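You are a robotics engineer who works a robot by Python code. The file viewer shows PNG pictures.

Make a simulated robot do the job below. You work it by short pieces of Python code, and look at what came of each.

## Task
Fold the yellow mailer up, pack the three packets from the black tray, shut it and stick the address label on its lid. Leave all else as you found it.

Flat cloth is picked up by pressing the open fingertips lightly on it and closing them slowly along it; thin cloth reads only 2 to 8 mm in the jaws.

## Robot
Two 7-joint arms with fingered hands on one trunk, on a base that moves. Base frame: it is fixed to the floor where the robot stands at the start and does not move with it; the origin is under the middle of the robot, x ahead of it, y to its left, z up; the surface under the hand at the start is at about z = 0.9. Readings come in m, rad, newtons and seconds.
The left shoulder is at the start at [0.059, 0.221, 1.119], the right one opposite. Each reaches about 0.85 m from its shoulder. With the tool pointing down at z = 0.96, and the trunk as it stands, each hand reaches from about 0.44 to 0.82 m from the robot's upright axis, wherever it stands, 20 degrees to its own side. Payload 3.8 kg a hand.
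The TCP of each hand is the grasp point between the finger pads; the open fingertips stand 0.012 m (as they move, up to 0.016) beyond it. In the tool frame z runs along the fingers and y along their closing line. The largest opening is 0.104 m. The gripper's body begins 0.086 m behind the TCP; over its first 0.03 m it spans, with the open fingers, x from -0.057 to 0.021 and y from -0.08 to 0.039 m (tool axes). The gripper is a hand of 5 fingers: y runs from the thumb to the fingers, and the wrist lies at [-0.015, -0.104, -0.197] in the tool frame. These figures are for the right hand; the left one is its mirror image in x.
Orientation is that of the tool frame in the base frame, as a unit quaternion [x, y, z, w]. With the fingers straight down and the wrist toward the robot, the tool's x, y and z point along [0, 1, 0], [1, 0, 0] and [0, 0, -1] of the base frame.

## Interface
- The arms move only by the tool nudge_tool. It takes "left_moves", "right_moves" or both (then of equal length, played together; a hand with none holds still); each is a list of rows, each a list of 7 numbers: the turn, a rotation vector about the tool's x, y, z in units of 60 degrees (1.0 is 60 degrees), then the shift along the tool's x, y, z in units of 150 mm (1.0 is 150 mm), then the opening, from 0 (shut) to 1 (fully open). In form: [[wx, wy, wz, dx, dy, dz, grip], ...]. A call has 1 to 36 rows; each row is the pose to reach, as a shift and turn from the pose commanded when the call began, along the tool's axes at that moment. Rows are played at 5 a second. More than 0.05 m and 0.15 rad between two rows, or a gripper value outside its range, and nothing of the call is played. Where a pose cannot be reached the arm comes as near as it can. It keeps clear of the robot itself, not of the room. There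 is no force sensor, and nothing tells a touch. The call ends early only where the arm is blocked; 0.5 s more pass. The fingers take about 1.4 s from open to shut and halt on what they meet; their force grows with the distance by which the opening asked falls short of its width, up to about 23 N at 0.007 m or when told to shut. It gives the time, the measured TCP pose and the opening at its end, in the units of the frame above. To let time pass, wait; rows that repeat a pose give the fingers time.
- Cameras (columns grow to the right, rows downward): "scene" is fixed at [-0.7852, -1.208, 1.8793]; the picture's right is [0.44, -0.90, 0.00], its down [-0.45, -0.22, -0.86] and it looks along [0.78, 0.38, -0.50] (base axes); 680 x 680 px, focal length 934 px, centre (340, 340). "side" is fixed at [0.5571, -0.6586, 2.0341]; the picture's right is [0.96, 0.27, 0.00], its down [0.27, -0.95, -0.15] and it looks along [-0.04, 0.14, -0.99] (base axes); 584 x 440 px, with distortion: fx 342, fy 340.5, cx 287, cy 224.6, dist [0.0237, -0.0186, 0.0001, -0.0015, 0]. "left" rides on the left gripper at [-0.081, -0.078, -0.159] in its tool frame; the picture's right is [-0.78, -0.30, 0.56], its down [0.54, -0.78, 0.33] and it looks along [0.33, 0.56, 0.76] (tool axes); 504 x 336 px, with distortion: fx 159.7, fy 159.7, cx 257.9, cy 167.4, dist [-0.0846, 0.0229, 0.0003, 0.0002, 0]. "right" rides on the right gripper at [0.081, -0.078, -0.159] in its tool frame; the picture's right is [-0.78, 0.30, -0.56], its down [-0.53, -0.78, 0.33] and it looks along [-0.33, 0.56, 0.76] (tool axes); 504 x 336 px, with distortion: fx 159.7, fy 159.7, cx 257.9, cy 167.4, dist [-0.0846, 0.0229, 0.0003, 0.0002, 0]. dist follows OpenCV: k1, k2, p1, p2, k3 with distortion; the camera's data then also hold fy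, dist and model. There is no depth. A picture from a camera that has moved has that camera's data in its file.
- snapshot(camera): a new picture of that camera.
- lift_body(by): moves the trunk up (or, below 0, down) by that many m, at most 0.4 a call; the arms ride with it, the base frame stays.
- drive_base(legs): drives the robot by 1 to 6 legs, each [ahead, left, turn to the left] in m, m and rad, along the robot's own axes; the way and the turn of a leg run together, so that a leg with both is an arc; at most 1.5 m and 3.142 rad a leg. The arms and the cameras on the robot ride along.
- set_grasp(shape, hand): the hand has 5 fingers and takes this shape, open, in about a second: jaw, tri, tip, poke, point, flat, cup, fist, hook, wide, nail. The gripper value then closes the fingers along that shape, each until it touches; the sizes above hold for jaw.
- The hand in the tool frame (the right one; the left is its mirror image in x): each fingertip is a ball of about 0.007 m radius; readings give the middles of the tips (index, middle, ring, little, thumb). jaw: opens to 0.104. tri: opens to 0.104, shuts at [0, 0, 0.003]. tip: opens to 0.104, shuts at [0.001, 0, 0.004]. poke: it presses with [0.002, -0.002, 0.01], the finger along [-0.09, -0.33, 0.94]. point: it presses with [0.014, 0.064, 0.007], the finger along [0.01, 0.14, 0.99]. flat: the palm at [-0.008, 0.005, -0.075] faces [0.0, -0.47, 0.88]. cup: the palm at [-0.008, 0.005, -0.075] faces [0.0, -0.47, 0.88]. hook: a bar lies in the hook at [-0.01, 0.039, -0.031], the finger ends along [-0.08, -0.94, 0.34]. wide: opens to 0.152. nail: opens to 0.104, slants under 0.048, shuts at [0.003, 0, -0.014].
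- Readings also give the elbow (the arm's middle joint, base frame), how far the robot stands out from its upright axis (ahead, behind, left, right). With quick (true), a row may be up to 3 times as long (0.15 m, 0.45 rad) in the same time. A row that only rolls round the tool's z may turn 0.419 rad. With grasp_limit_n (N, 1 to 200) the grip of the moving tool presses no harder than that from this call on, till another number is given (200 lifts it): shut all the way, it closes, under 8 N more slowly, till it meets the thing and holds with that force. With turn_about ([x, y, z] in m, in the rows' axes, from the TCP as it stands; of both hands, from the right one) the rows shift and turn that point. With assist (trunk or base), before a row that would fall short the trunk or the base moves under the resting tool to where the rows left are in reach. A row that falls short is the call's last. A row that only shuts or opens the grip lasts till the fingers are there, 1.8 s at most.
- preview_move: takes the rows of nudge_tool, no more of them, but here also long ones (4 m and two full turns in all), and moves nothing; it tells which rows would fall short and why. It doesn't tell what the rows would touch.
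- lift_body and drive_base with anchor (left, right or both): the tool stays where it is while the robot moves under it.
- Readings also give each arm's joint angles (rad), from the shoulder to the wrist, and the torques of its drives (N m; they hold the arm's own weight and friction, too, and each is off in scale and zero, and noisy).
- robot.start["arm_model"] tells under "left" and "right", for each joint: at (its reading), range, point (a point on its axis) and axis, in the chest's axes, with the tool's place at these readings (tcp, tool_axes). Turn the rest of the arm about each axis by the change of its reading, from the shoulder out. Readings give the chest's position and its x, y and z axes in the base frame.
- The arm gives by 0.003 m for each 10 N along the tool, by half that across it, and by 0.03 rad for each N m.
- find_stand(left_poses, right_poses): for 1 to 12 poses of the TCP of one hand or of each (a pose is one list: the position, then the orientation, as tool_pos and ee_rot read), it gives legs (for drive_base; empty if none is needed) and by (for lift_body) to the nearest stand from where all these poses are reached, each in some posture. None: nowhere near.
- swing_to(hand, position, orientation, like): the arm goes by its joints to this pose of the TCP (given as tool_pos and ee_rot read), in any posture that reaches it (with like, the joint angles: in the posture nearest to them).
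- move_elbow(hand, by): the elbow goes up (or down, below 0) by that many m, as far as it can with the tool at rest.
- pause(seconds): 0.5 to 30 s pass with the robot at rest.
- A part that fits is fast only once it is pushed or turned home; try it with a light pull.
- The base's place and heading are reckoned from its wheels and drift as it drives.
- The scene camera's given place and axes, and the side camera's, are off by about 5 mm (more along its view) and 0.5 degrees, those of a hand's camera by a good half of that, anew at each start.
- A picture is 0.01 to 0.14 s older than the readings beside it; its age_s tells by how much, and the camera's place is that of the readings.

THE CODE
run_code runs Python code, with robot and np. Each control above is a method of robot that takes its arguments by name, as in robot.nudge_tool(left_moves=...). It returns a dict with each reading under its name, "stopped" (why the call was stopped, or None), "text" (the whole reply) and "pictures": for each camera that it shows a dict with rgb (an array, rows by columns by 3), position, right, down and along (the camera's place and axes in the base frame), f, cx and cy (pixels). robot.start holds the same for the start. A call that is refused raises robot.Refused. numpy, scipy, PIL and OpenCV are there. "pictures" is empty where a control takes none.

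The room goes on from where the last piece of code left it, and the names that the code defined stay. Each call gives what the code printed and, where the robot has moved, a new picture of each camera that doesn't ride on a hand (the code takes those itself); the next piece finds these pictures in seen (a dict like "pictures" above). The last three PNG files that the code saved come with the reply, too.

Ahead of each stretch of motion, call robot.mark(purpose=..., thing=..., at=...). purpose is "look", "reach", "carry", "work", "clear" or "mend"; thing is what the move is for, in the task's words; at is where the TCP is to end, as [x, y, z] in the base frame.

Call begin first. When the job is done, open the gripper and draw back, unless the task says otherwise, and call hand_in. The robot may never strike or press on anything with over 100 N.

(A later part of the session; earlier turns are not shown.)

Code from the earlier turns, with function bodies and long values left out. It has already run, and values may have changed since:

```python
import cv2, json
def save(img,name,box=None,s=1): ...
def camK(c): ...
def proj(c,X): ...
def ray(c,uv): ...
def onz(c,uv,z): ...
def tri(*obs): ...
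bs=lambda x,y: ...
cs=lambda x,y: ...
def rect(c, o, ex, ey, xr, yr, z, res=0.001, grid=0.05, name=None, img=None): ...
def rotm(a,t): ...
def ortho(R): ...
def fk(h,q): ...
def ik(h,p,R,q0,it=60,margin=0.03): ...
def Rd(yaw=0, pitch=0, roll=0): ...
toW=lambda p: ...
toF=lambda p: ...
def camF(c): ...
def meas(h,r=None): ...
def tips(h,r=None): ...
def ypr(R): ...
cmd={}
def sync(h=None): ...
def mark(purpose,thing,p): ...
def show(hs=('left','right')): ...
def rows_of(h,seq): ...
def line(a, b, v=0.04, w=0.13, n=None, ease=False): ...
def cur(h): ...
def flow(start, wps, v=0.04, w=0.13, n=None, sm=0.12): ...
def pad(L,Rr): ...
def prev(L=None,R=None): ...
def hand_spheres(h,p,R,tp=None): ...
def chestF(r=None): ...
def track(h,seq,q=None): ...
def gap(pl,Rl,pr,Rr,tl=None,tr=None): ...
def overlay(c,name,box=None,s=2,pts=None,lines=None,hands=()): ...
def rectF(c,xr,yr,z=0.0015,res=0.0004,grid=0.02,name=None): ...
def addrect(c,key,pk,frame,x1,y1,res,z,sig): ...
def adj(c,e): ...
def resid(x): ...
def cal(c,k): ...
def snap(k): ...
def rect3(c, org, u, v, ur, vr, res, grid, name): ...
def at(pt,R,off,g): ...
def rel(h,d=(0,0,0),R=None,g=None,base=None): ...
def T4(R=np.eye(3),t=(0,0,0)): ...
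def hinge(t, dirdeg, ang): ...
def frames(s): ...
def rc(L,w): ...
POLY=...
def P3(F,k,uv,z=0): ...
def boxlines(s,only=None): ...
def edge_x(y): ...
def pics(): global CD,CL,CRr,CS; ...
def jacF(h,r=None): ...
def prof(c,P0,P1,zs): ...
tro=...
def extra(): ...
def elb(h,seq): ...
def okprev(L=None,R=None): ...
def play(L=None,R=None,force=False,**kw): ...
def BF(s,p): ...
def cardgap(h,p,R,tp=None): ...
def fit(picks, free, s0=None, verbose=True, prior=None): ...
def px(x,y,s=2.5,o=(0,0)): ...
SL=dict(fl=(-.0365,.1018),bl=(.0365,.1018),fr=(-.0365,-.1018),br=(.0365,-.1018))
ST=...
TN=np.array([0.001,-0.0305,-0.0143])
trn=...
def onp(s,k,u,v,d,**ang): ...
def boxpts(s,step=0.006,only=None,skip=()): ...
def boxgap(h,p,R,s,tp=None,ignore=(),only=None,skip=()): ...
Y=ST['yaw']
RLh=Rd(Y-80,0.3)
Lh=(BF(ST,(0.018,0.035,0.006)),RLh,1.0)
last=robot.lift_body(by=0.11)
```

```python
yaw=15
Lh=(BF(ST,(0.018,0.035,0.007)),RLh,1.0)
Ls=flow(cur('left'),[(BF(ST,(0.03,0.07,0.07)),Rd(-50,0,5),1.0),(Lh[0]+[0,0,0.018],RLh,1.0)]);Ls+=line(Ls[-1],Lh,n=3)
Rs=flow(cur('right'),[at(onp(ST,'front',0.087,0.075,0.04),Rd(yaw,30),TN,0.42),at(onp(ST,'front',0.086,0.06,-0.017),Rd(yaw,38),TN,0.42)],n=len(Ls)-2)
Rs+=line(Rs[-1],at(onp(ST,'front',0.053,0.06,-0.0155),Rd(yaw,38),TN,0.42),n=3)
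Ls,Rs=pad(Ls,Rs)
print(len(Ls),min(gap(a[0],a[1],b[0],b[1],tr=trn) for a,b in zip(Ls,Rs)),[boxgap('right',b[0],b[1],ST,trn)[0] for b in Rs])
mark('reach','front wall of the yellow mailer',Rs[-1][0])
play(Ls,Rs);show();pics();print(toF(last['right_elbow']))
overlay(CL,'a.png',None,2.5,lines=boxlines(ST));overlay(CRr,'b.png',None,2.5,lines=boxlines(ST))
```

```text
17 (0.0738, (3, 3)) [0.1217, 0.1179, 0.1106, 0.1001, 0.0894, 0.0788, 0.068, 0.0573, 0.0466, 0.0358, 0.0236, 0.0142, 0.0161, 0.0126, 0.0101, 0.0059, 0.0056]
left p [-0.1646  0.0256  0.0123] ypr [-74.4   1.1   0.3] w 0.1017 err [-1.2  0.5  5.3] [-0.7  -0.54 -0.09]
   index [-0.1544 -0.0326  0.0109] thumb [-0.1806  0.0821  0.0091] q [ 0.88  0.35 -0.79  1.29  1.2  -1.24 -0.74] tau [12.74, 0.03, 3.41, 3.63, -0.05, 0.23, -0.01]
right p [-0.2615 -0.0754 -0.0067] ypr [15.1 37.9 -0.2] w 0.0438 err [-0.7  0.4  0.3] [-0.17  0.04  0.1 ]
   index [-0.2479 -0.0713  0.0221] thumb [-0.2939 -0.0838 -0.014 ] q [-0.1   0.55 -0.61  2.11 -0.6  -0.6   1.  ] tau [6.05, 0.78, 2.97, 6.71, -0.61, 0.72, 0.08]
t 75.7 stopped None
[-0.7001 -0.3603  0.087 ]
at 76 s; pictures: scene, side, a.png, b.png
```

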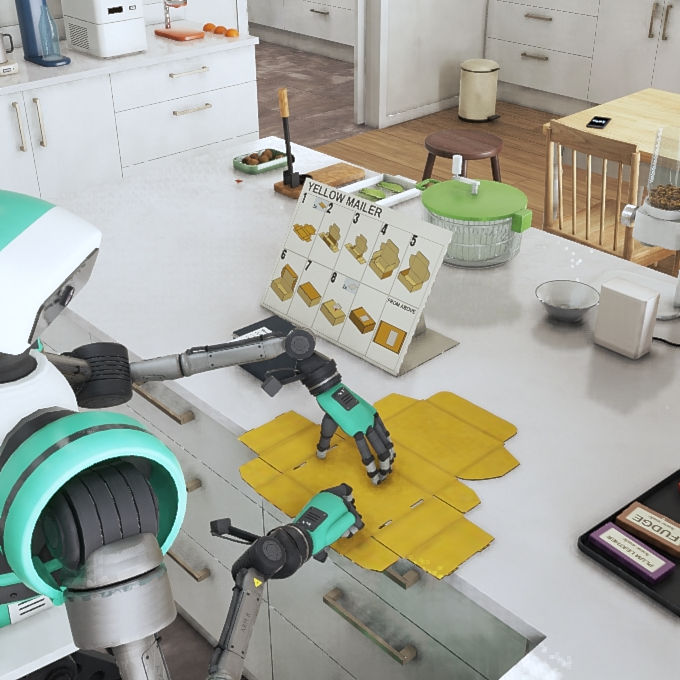

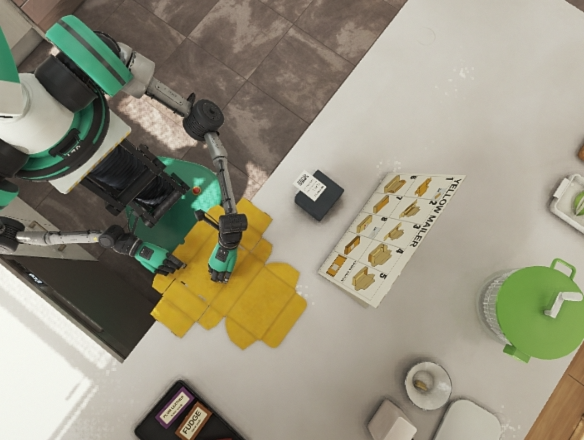

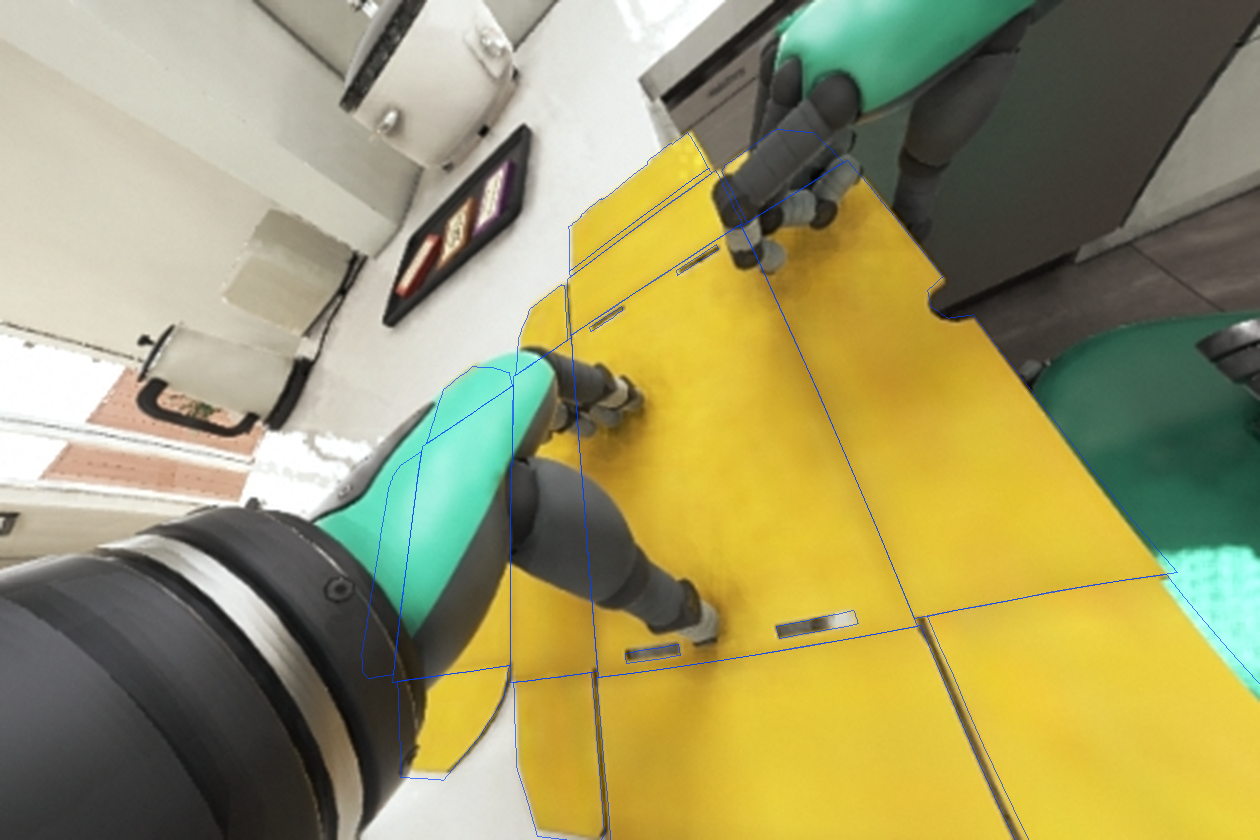

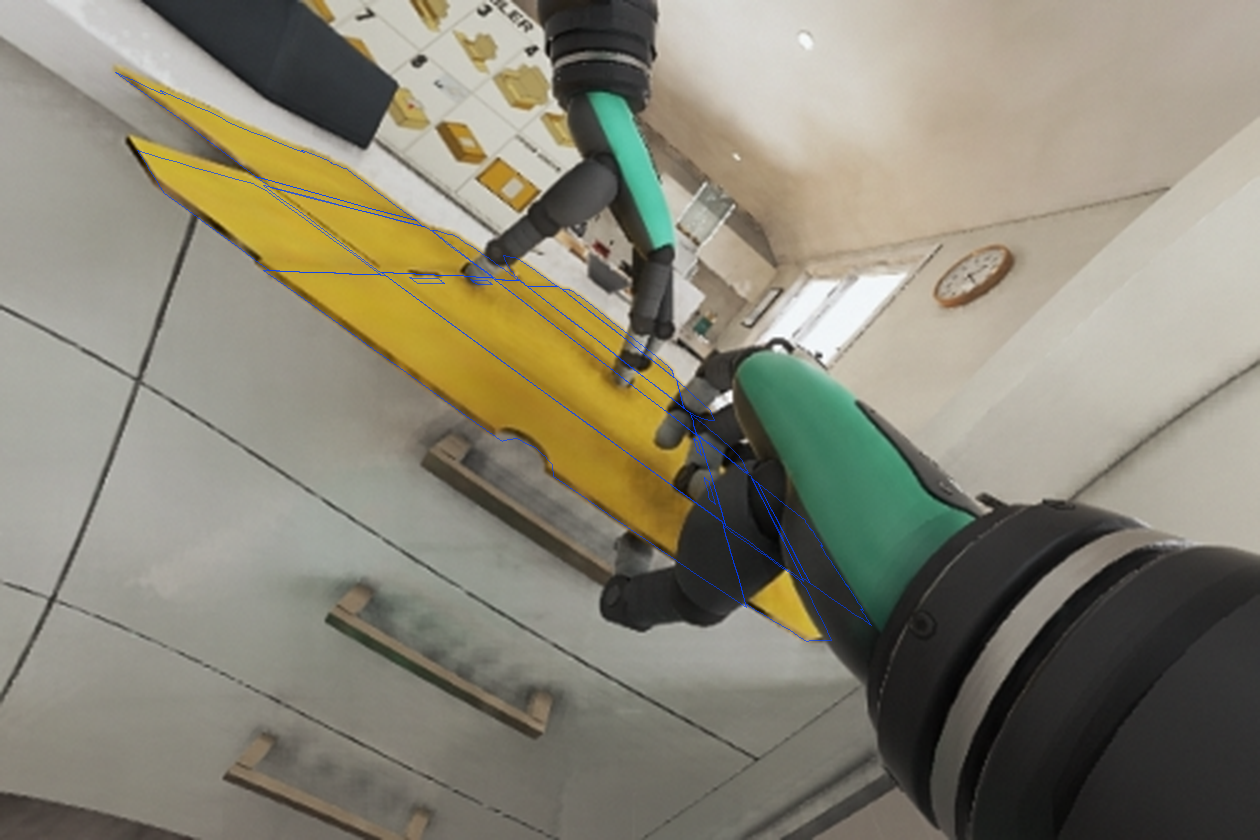

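```python
def fw(a,R=0.052,d=-0.0105):return at(onp(ST,'front',R,0.06,d,front=a),Rd(15,38 if a<50 else 38-(a-50)*0.15),TN,0.42)
Rs=[fw(a) for a in[-2,4,12,22,34,46,58,70,82,93,102,109,113]]
mark('work','front wall of the yellow mailer',Rs[-1][0])
play(R=Rs);show();pics();A1=(CL,CRr,CS)
play(R=[fw(a) for a in[106,95,84,76]]);show(['right']);pics()
overlay(A1[1],'a.png',(0,0,400,300),3,lines=boxlines(dict(ST,front=113)));overlay(CRr,'b.png',(0,0,400,300),3,lines=boxlines(dict(ST,front=90)));overlay(CL,'c.png',(200,0,504,336),3,lines=boxlines(dict(ST,front=90)))
```

```text
left p [-0.1632  0.0243  0.0141] ypr [-74.2   0.8   0.4] w 0.0916 err [ 0.3 -0.8  7.1] [-0.34 -0.53  0.14]
   index [-0.1529 -0.033   0.0121] thumb [-0.1803  0.0769  0.0115] q [ 0.89  0.35 -0.79  1.3   1.2  -1.24 -0.74] tau [11.26, 0.6, 2.05, 4.16, 0.11, -0.46, -0.04]
right p [-0.1976 -0.0694  0.0546] ypr [15.1 28.7  0.1] w 0.0437 err [-0.9 -0.1 -0.4] [ 0.16 -0.12  0.12]
   index [-0.1798 -0.0642  0.0808] thumb [-0.2293 -0.0765  0.054 ] q [ 0.31  0.56 -0.67  2.09 -0.06 -0.93  0.72] tau [11.49, 0.1, 5.44, 6.13, -0.92, 1.36, 0.08]
t 78.8 stopped None
right p [-0.2309 -0.0713  0.0537] ypr [15.1 34.2  0.1] w 0.0438 err [-0.5  1.4 -0.5] [ 0.1  -0.09  0.13]
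   index [-0.2155 -0.0667  0.0815] thumb [-0.2625 -0.0791  0.0497] q [ 0.14  0.6  -0.65  2.19 -0.25 -0.84  0.82] tau [7.79, 1.13, 3.93, 6.02, -0.57, 0.72, -0.01]
t 80.3 stopped None
at 80 s; pictures: scene, side, a.png, b.png, c.png
```

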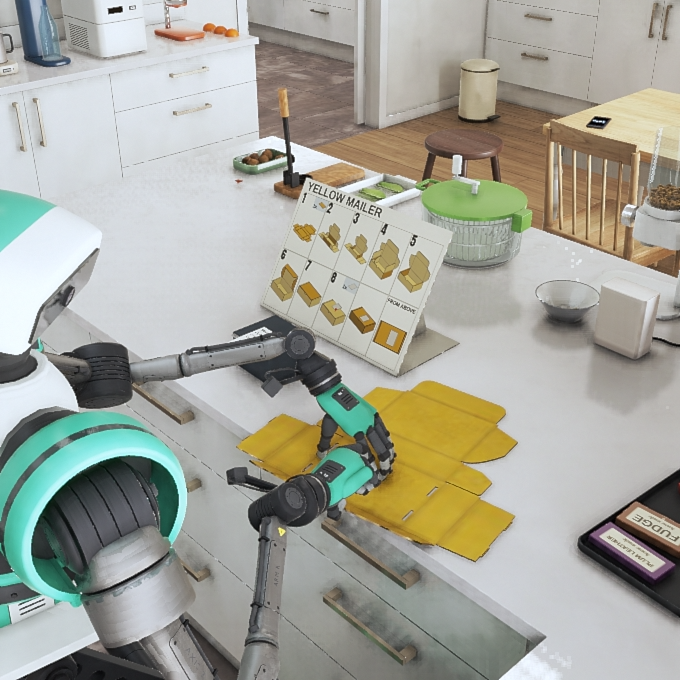

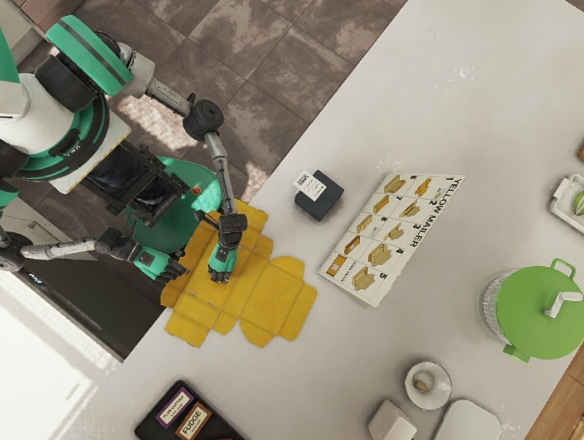

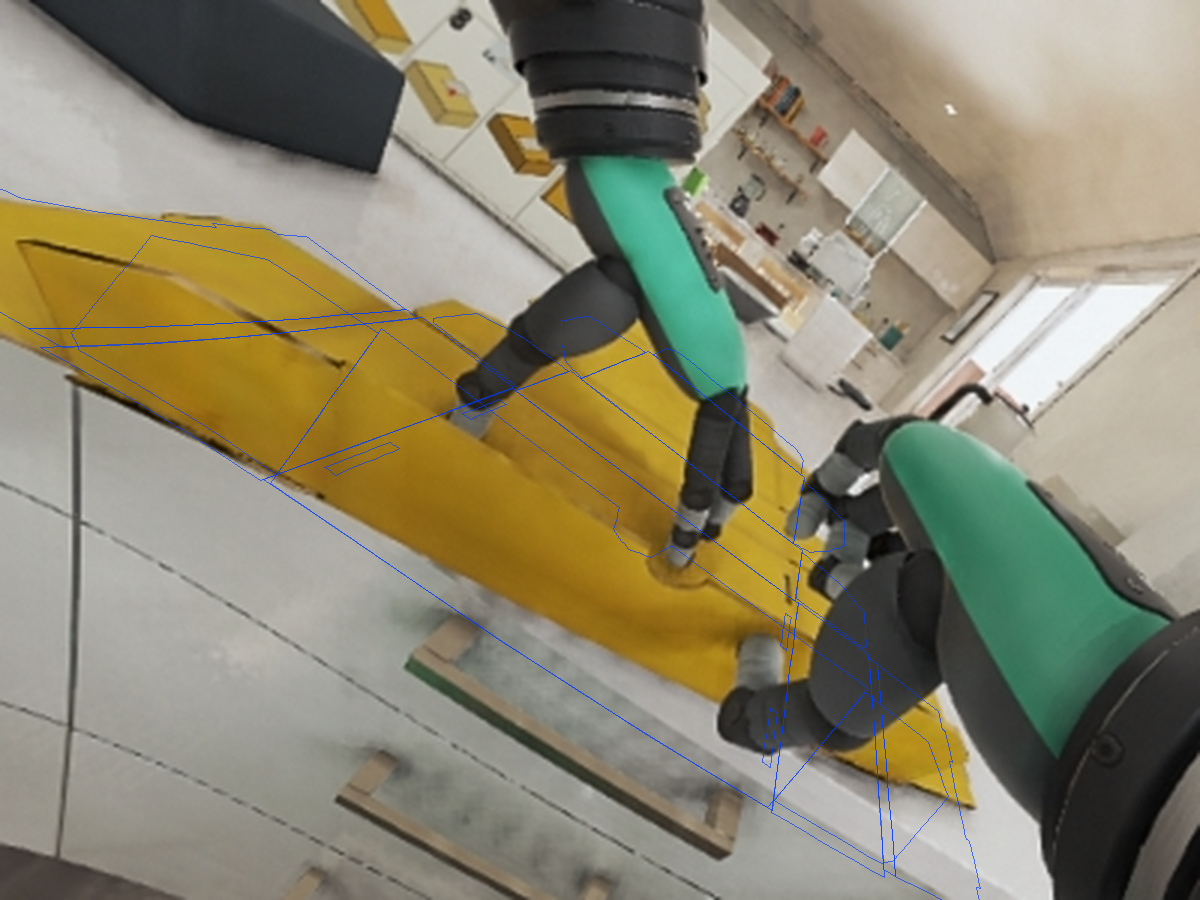

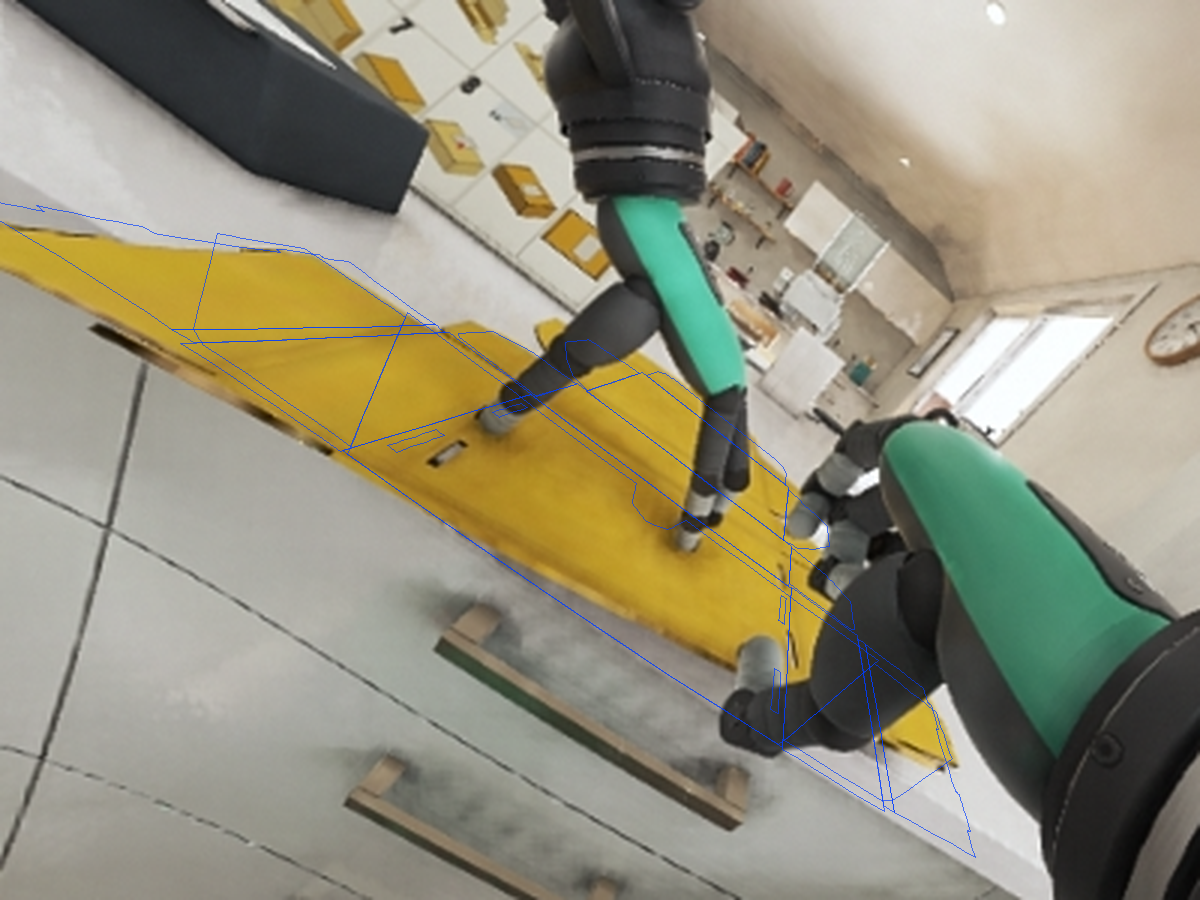

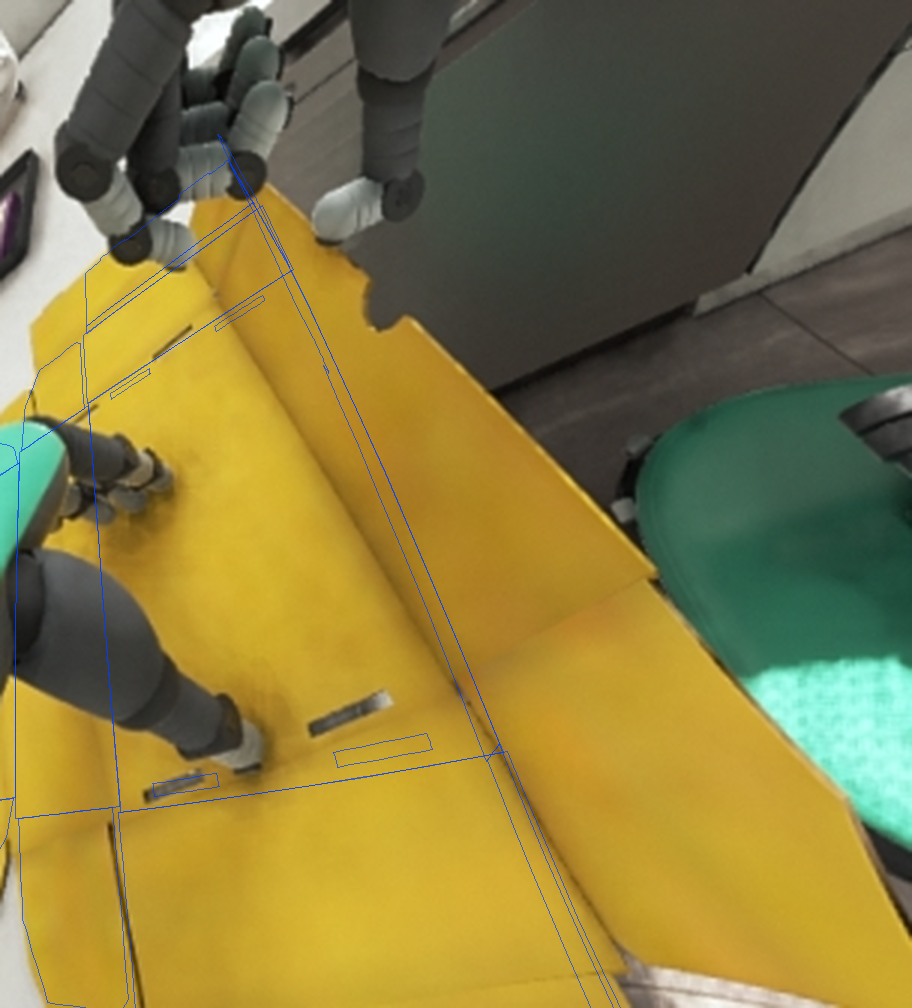

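```python
q=lambda x,y:px(x,y,3,(200,0))
ST=fit([(CL,'base',SL['fl'],q(350,714)),(CL,'base',SL['bl'],q(175,787)),(CL,'base',SL['fr'],q(172,342)),(CL,'base',(.071,.106),q(110,825)),
 (CL,'front',(.0635,-.1057),q(655,574)),(CL,'front',(.0635,-.011),q(412,317)),(CL,'front',(.0635,.1057),q(272,186)),(CL,'efl',(.038,.0595),q(845,800))],['x','y','yaw','front','efl'],dict(ST,front=40,yaw=14))
overlay(A1[0],'a.png',(200,0,504,336),3,lines=boxlines(dict(ST,front=80)))
overlay(CS,'b.png',(220,360,540,600),4,lines=boxlines(ST));overlay(A1[2],'c.png',(220,360,540,600),4,lines=boxlines(dict(ST,front=80)))
```

```text
{'x': -0.1543, 'y': -0.0135, 'yaw': 15.0146, 'front': 35.6858, 'efl': 6.8553} res [1.4 1.4 0.7 1.  3.6 0.9 3.4 0.4]
at 80 s; pictures: a.png, b.png, c.png
```

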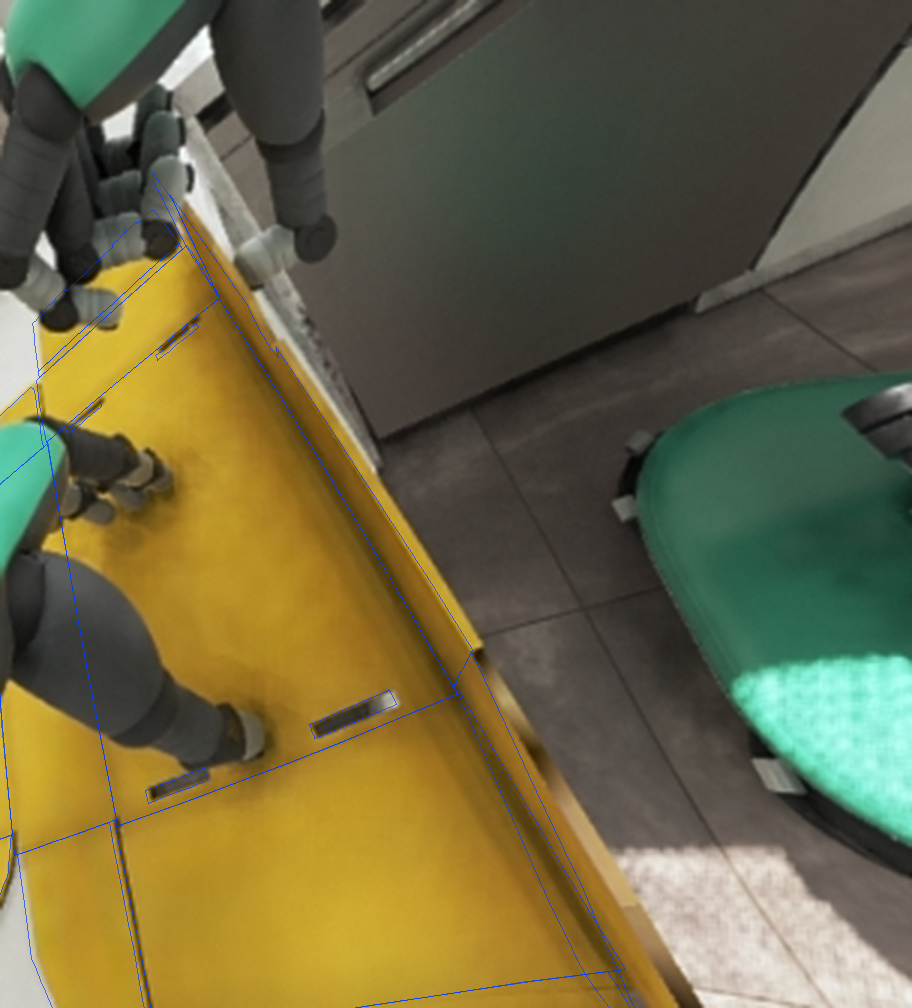

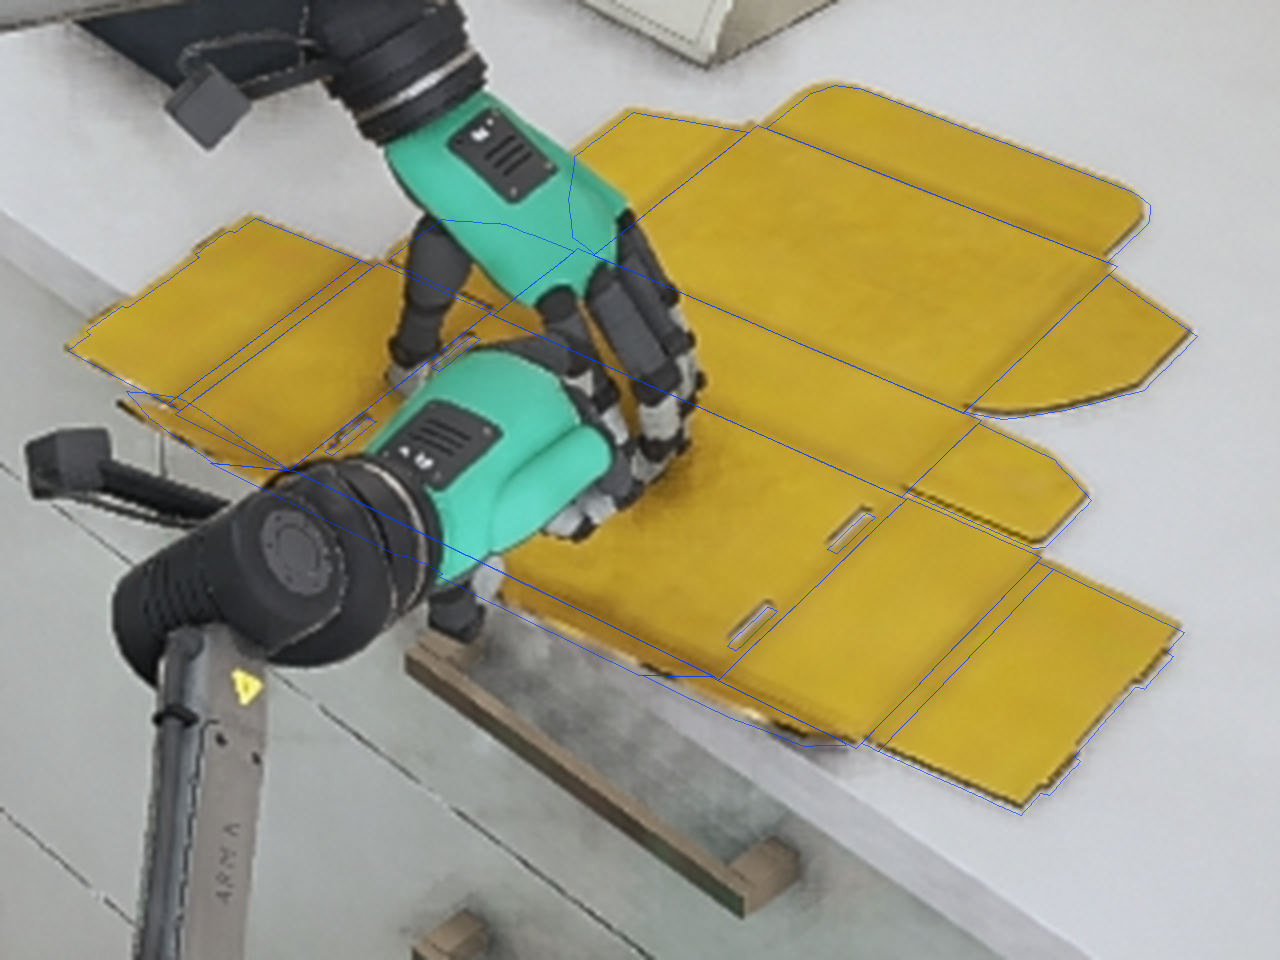

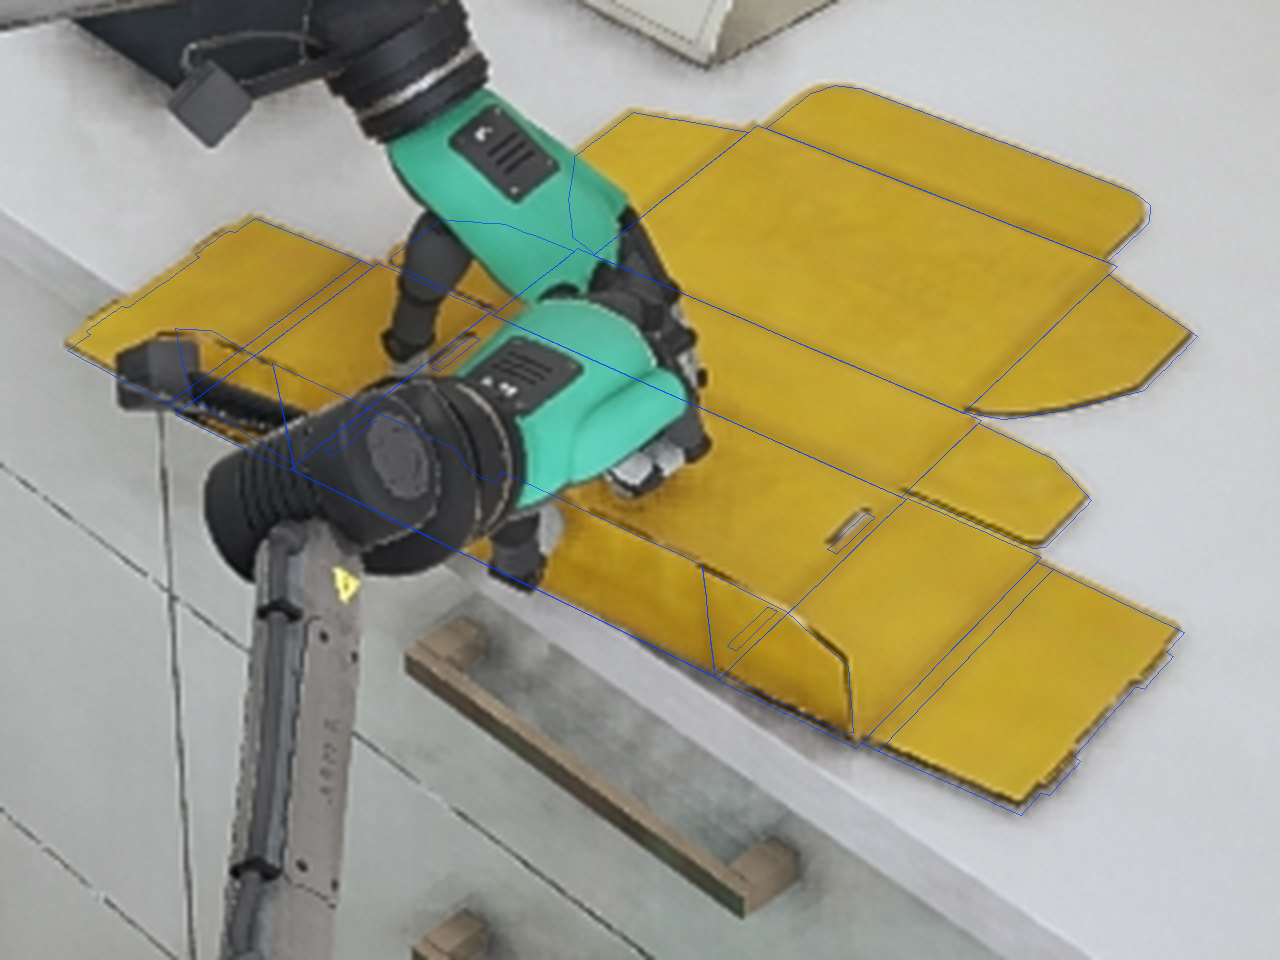

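```python
ST.update(front=38,efl=3)
Y=ST['yaw']
IO=np.array([0.0,0.057,0.003])
Lh=rel('left',(0,0,-0.007),R=Rd(ypr(cmd['left'][1])[0],-1.0))
def fw(a,v=-0.022,R=0.05,d=-0.0095):return at(onp(ST,'front',R,v,d,front=a),Rd(Y+8,np.interp(a,[30,90,135],[28,20,10])),IO,1.0)
for v in(-0.025,0.025):
    seq=[fw(a,v) for a in np.arange(25,140,10)]
    pre=flow(cur('right'),[at(onp(ST,'front',0.085,v,-0.035,front=60),Rd(Y+5,30),IO,0.9),at(onp(ST,'front',0.075,v,-0.015,front=30),Rd(Y+8,28),IO,1.0)])
    print(v,elb('right',pre+seq),[gap(meas('left')[0],Lh[1],b[0],b[1],tr=tro) for b in seq[::2]+seq[-1:]],okprev(R=pre+seq))
    print([boxgap('right',b[0],b[1],ST,tro)[0] for b in pre])
print([boxgap('left',*meas('left'),dict(ST,front=a),only=['front','efl','efr']) for a in(120,130,140)])
```

```text
-0.025 ('ikerr 0.0000', 'elbow', array([-0.651, -0.376,  0.098]), 'q4', np.float64(2.07), np.float64(2.39), 'q6', np.float64(-1.27)) [(0.1062, (16, 16)), (0.0973, (7, 15)), (0.0804, (7, 15)), (0.0622, (7, 15)), (0.0436, (7, 14)), (0.0264, (7, 14)), (0.0201, (7, 13))] True
[0.0329, 0.0382, 0.0172, 0.0135, 0.0159]
0.025 ('ikerr 0.0000', 'elbow', array([-0.651, -0.382,  0.102]), 'q4', np.float64(2.09), np.float64(2.4), 'q6', np.float64(-1.17)) [(0.0977, (15, 16)), (0.0894, (14, 16)), (0.0764, (13, 16)), (0.0599, (13, 16)), (0.0423, (13, 16)), (0.0256, (13, 16)), (0.0184, (13, 15))] True
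[0.0325, 0.0376, 0.0165, 0.013, 0.0159]
[(0.0211, 36, 'front'), (0.0127, 13, 'front'), (0.0053, 14, 'front')]
at 80 s; pictures: scene, side
```

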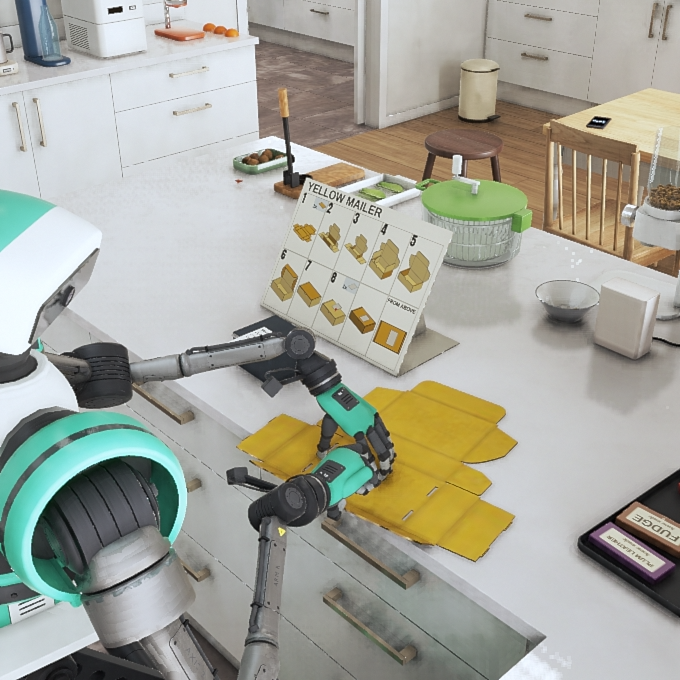

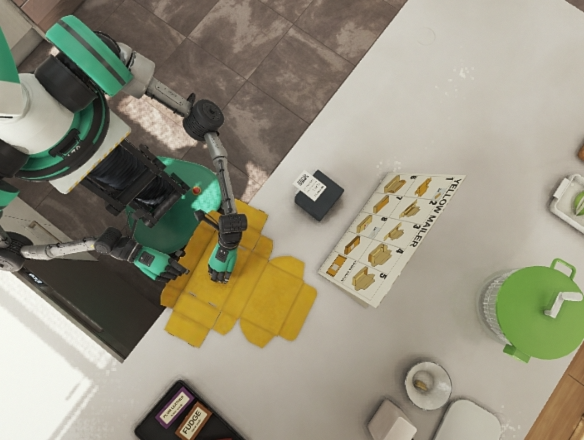

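```python
v=-0.025
pre=flow(cur('right'),[at(onp(ST,'front',0.085,v,-0.035,front=60),Rd(Y+5,30),IO,0.9),at(onp(ST,'front',0.075,v,-0.015,front=30),Rd(Y+8,28),IO,1.0),fw(27,v)],v=0.03)
Rs=pre+[fw(a,v) for a in[36,46,58,70,82,92,100]]
Ls=line(cur('left'),Lh,n=4)
mark('work','front wall of the yellow mailer',fw(135,v)[0])
play(Ls,Rs);show();pics()
overlay(CL,'a.png',(200,0,504,336),3,lines=boxlines(dict(ST,front=100)));overlay(CS,'b.png',(220,360,540,600),4,lines=boxlines(dict(ST,front=100)))
```

```text
left p [-0.1649  0.0254  0.0129] ypr [-74.5   1.1   0.7] w 0.0971 err [-1.4  0.3 12.9] [-1.83 -1.22 -0.22]
   index [-0.1548 -0.032   0.0112] thumb [-0.1809  0.0834  0.011 ] q [ 0.89  0.34 -0.79  1.28  1.2  -1.23 -0.75] tau [8.35, -0.22, 0.14, 1.28, -0.88, -0.59, 0.04]
right p [-0.2821 -0.0276  0.0387] ypr [23.  17.6  0. ] w 0.0981 err [-3.7  1.3  1.4] [-0.05  0.19  0.03]
   index [-0.2281 -0.0051  0.0563] thumb [-0.3338 -0.0502  0.0199] q [ 0.3   0.56 -0.77  2.23  0.08 -1.14  0.63] tau [10.23, -0.3, 5.23, 5.88, -1.09, 1.48, 0.1]
t 83.9 stopped None
at 84 s; pictures: scene, side, a.png, b.png
```

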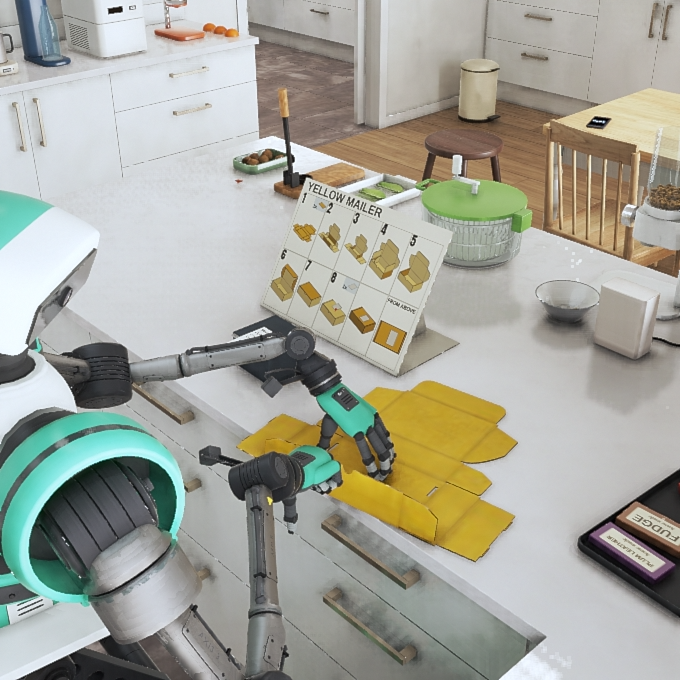

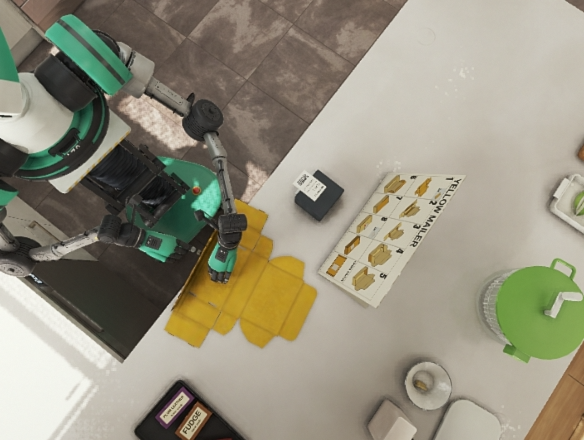

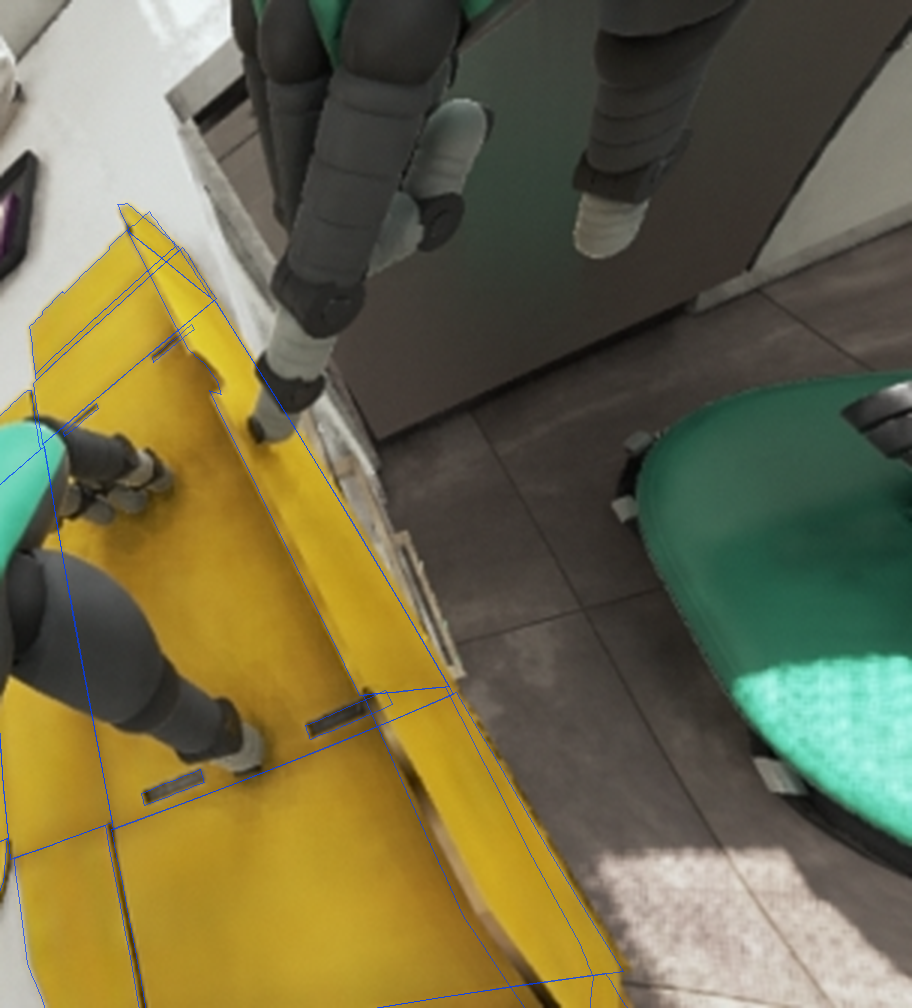

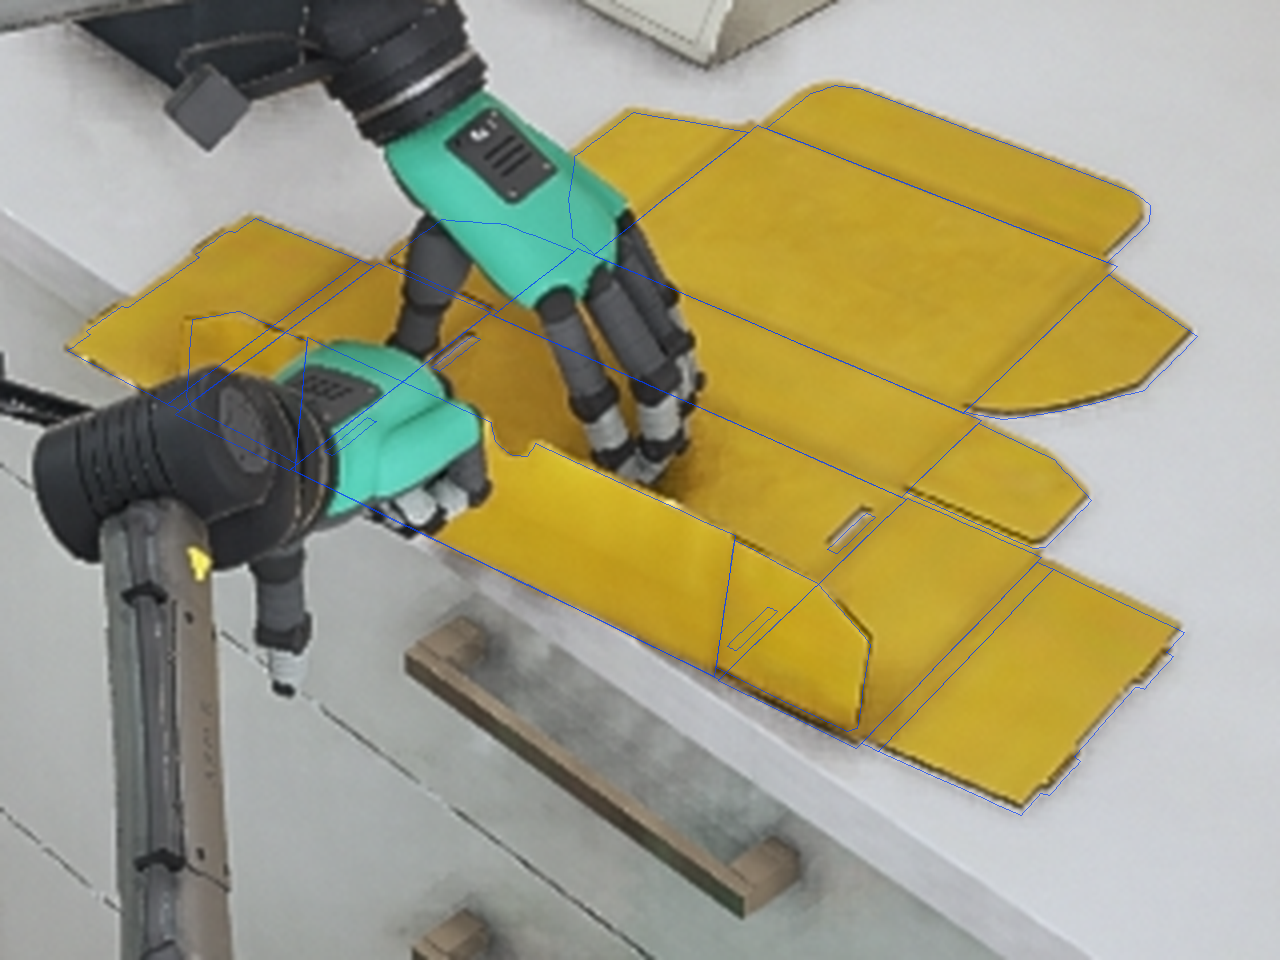

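```python
play(R=[fw(a,v) for a in[110,120,129,135,139]]);show();pics();A2=(CL,CRr,CS)
mark('clear','front wall of the yellow mailer',fw(70,v)[0])
play(R=[fw(a,v) for a in[130,116,100,84,72]]);show(['right']);pics()
overlay(A2[0],'a.png',(200,0,504,336),3,lines=boxlines(dict(ST,front=135)));overlay(CL,'b.png',(200,0,504,336),3,lines=boxlines(dict(ST,front=90)));overlay(CS,'c.png',(220,360,540,600),4,lines=boxlines(dict(ST,front=90)))
```

```text
left p [-0.1645  0.0245  0.0122] ypr [-74.4   1.    0.6] w 0.0953 err [-1.1 -0.5 12.2] [-1.76 -1.07 -0.09]
   index [-0.1544 -0.0328  0.0104] thumb [-0.18    0.0818  0.01  ] q [ 0.89  0.34 -0.79  1.28  1.2  -1.23 -0.75] tau [8.41, -1.36, 0.33, 1.16, -0.62, -0.29, -0.09]
right p [-0.253  -0.0203  0.0357] ypr [23.1 10.   0. ] w 0.089 err [-4.3  0.9  1.7] [0.03 0.03 0.13]
   index [-0.2112 -0.0013  0.0389] thumb [-0.3064 -0.0438  0.0245] q [ 0.45  0.46 -0.77  2.07  0.24 -1.26  0.55] tau [11.07, -0.24, 5.38, 4.35, -0.96, 1.13, 0.04]
t 87.6 stopped None
right p [-0.3003 -0.0337  0.0264] ypr [23.  22.3  0. ] w 0.0981 err [-0.1  0.8 -0.3] [-0.01  0.05  0.  ]
   index [-0.2493 -0.0125  0.0472] thumb [-0.3503 -0.0556  0.003 ] q [ 0.17  0.64 -0.77  2.29 -0.07 -1.    0.71] tau [7.89, 1.65, 4.66, 5.57, -0.72, 0.95, 0.03]
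t 89.9 stopped None
at 90 s; pictures: scene, side, a.png, b.png, c.png
```

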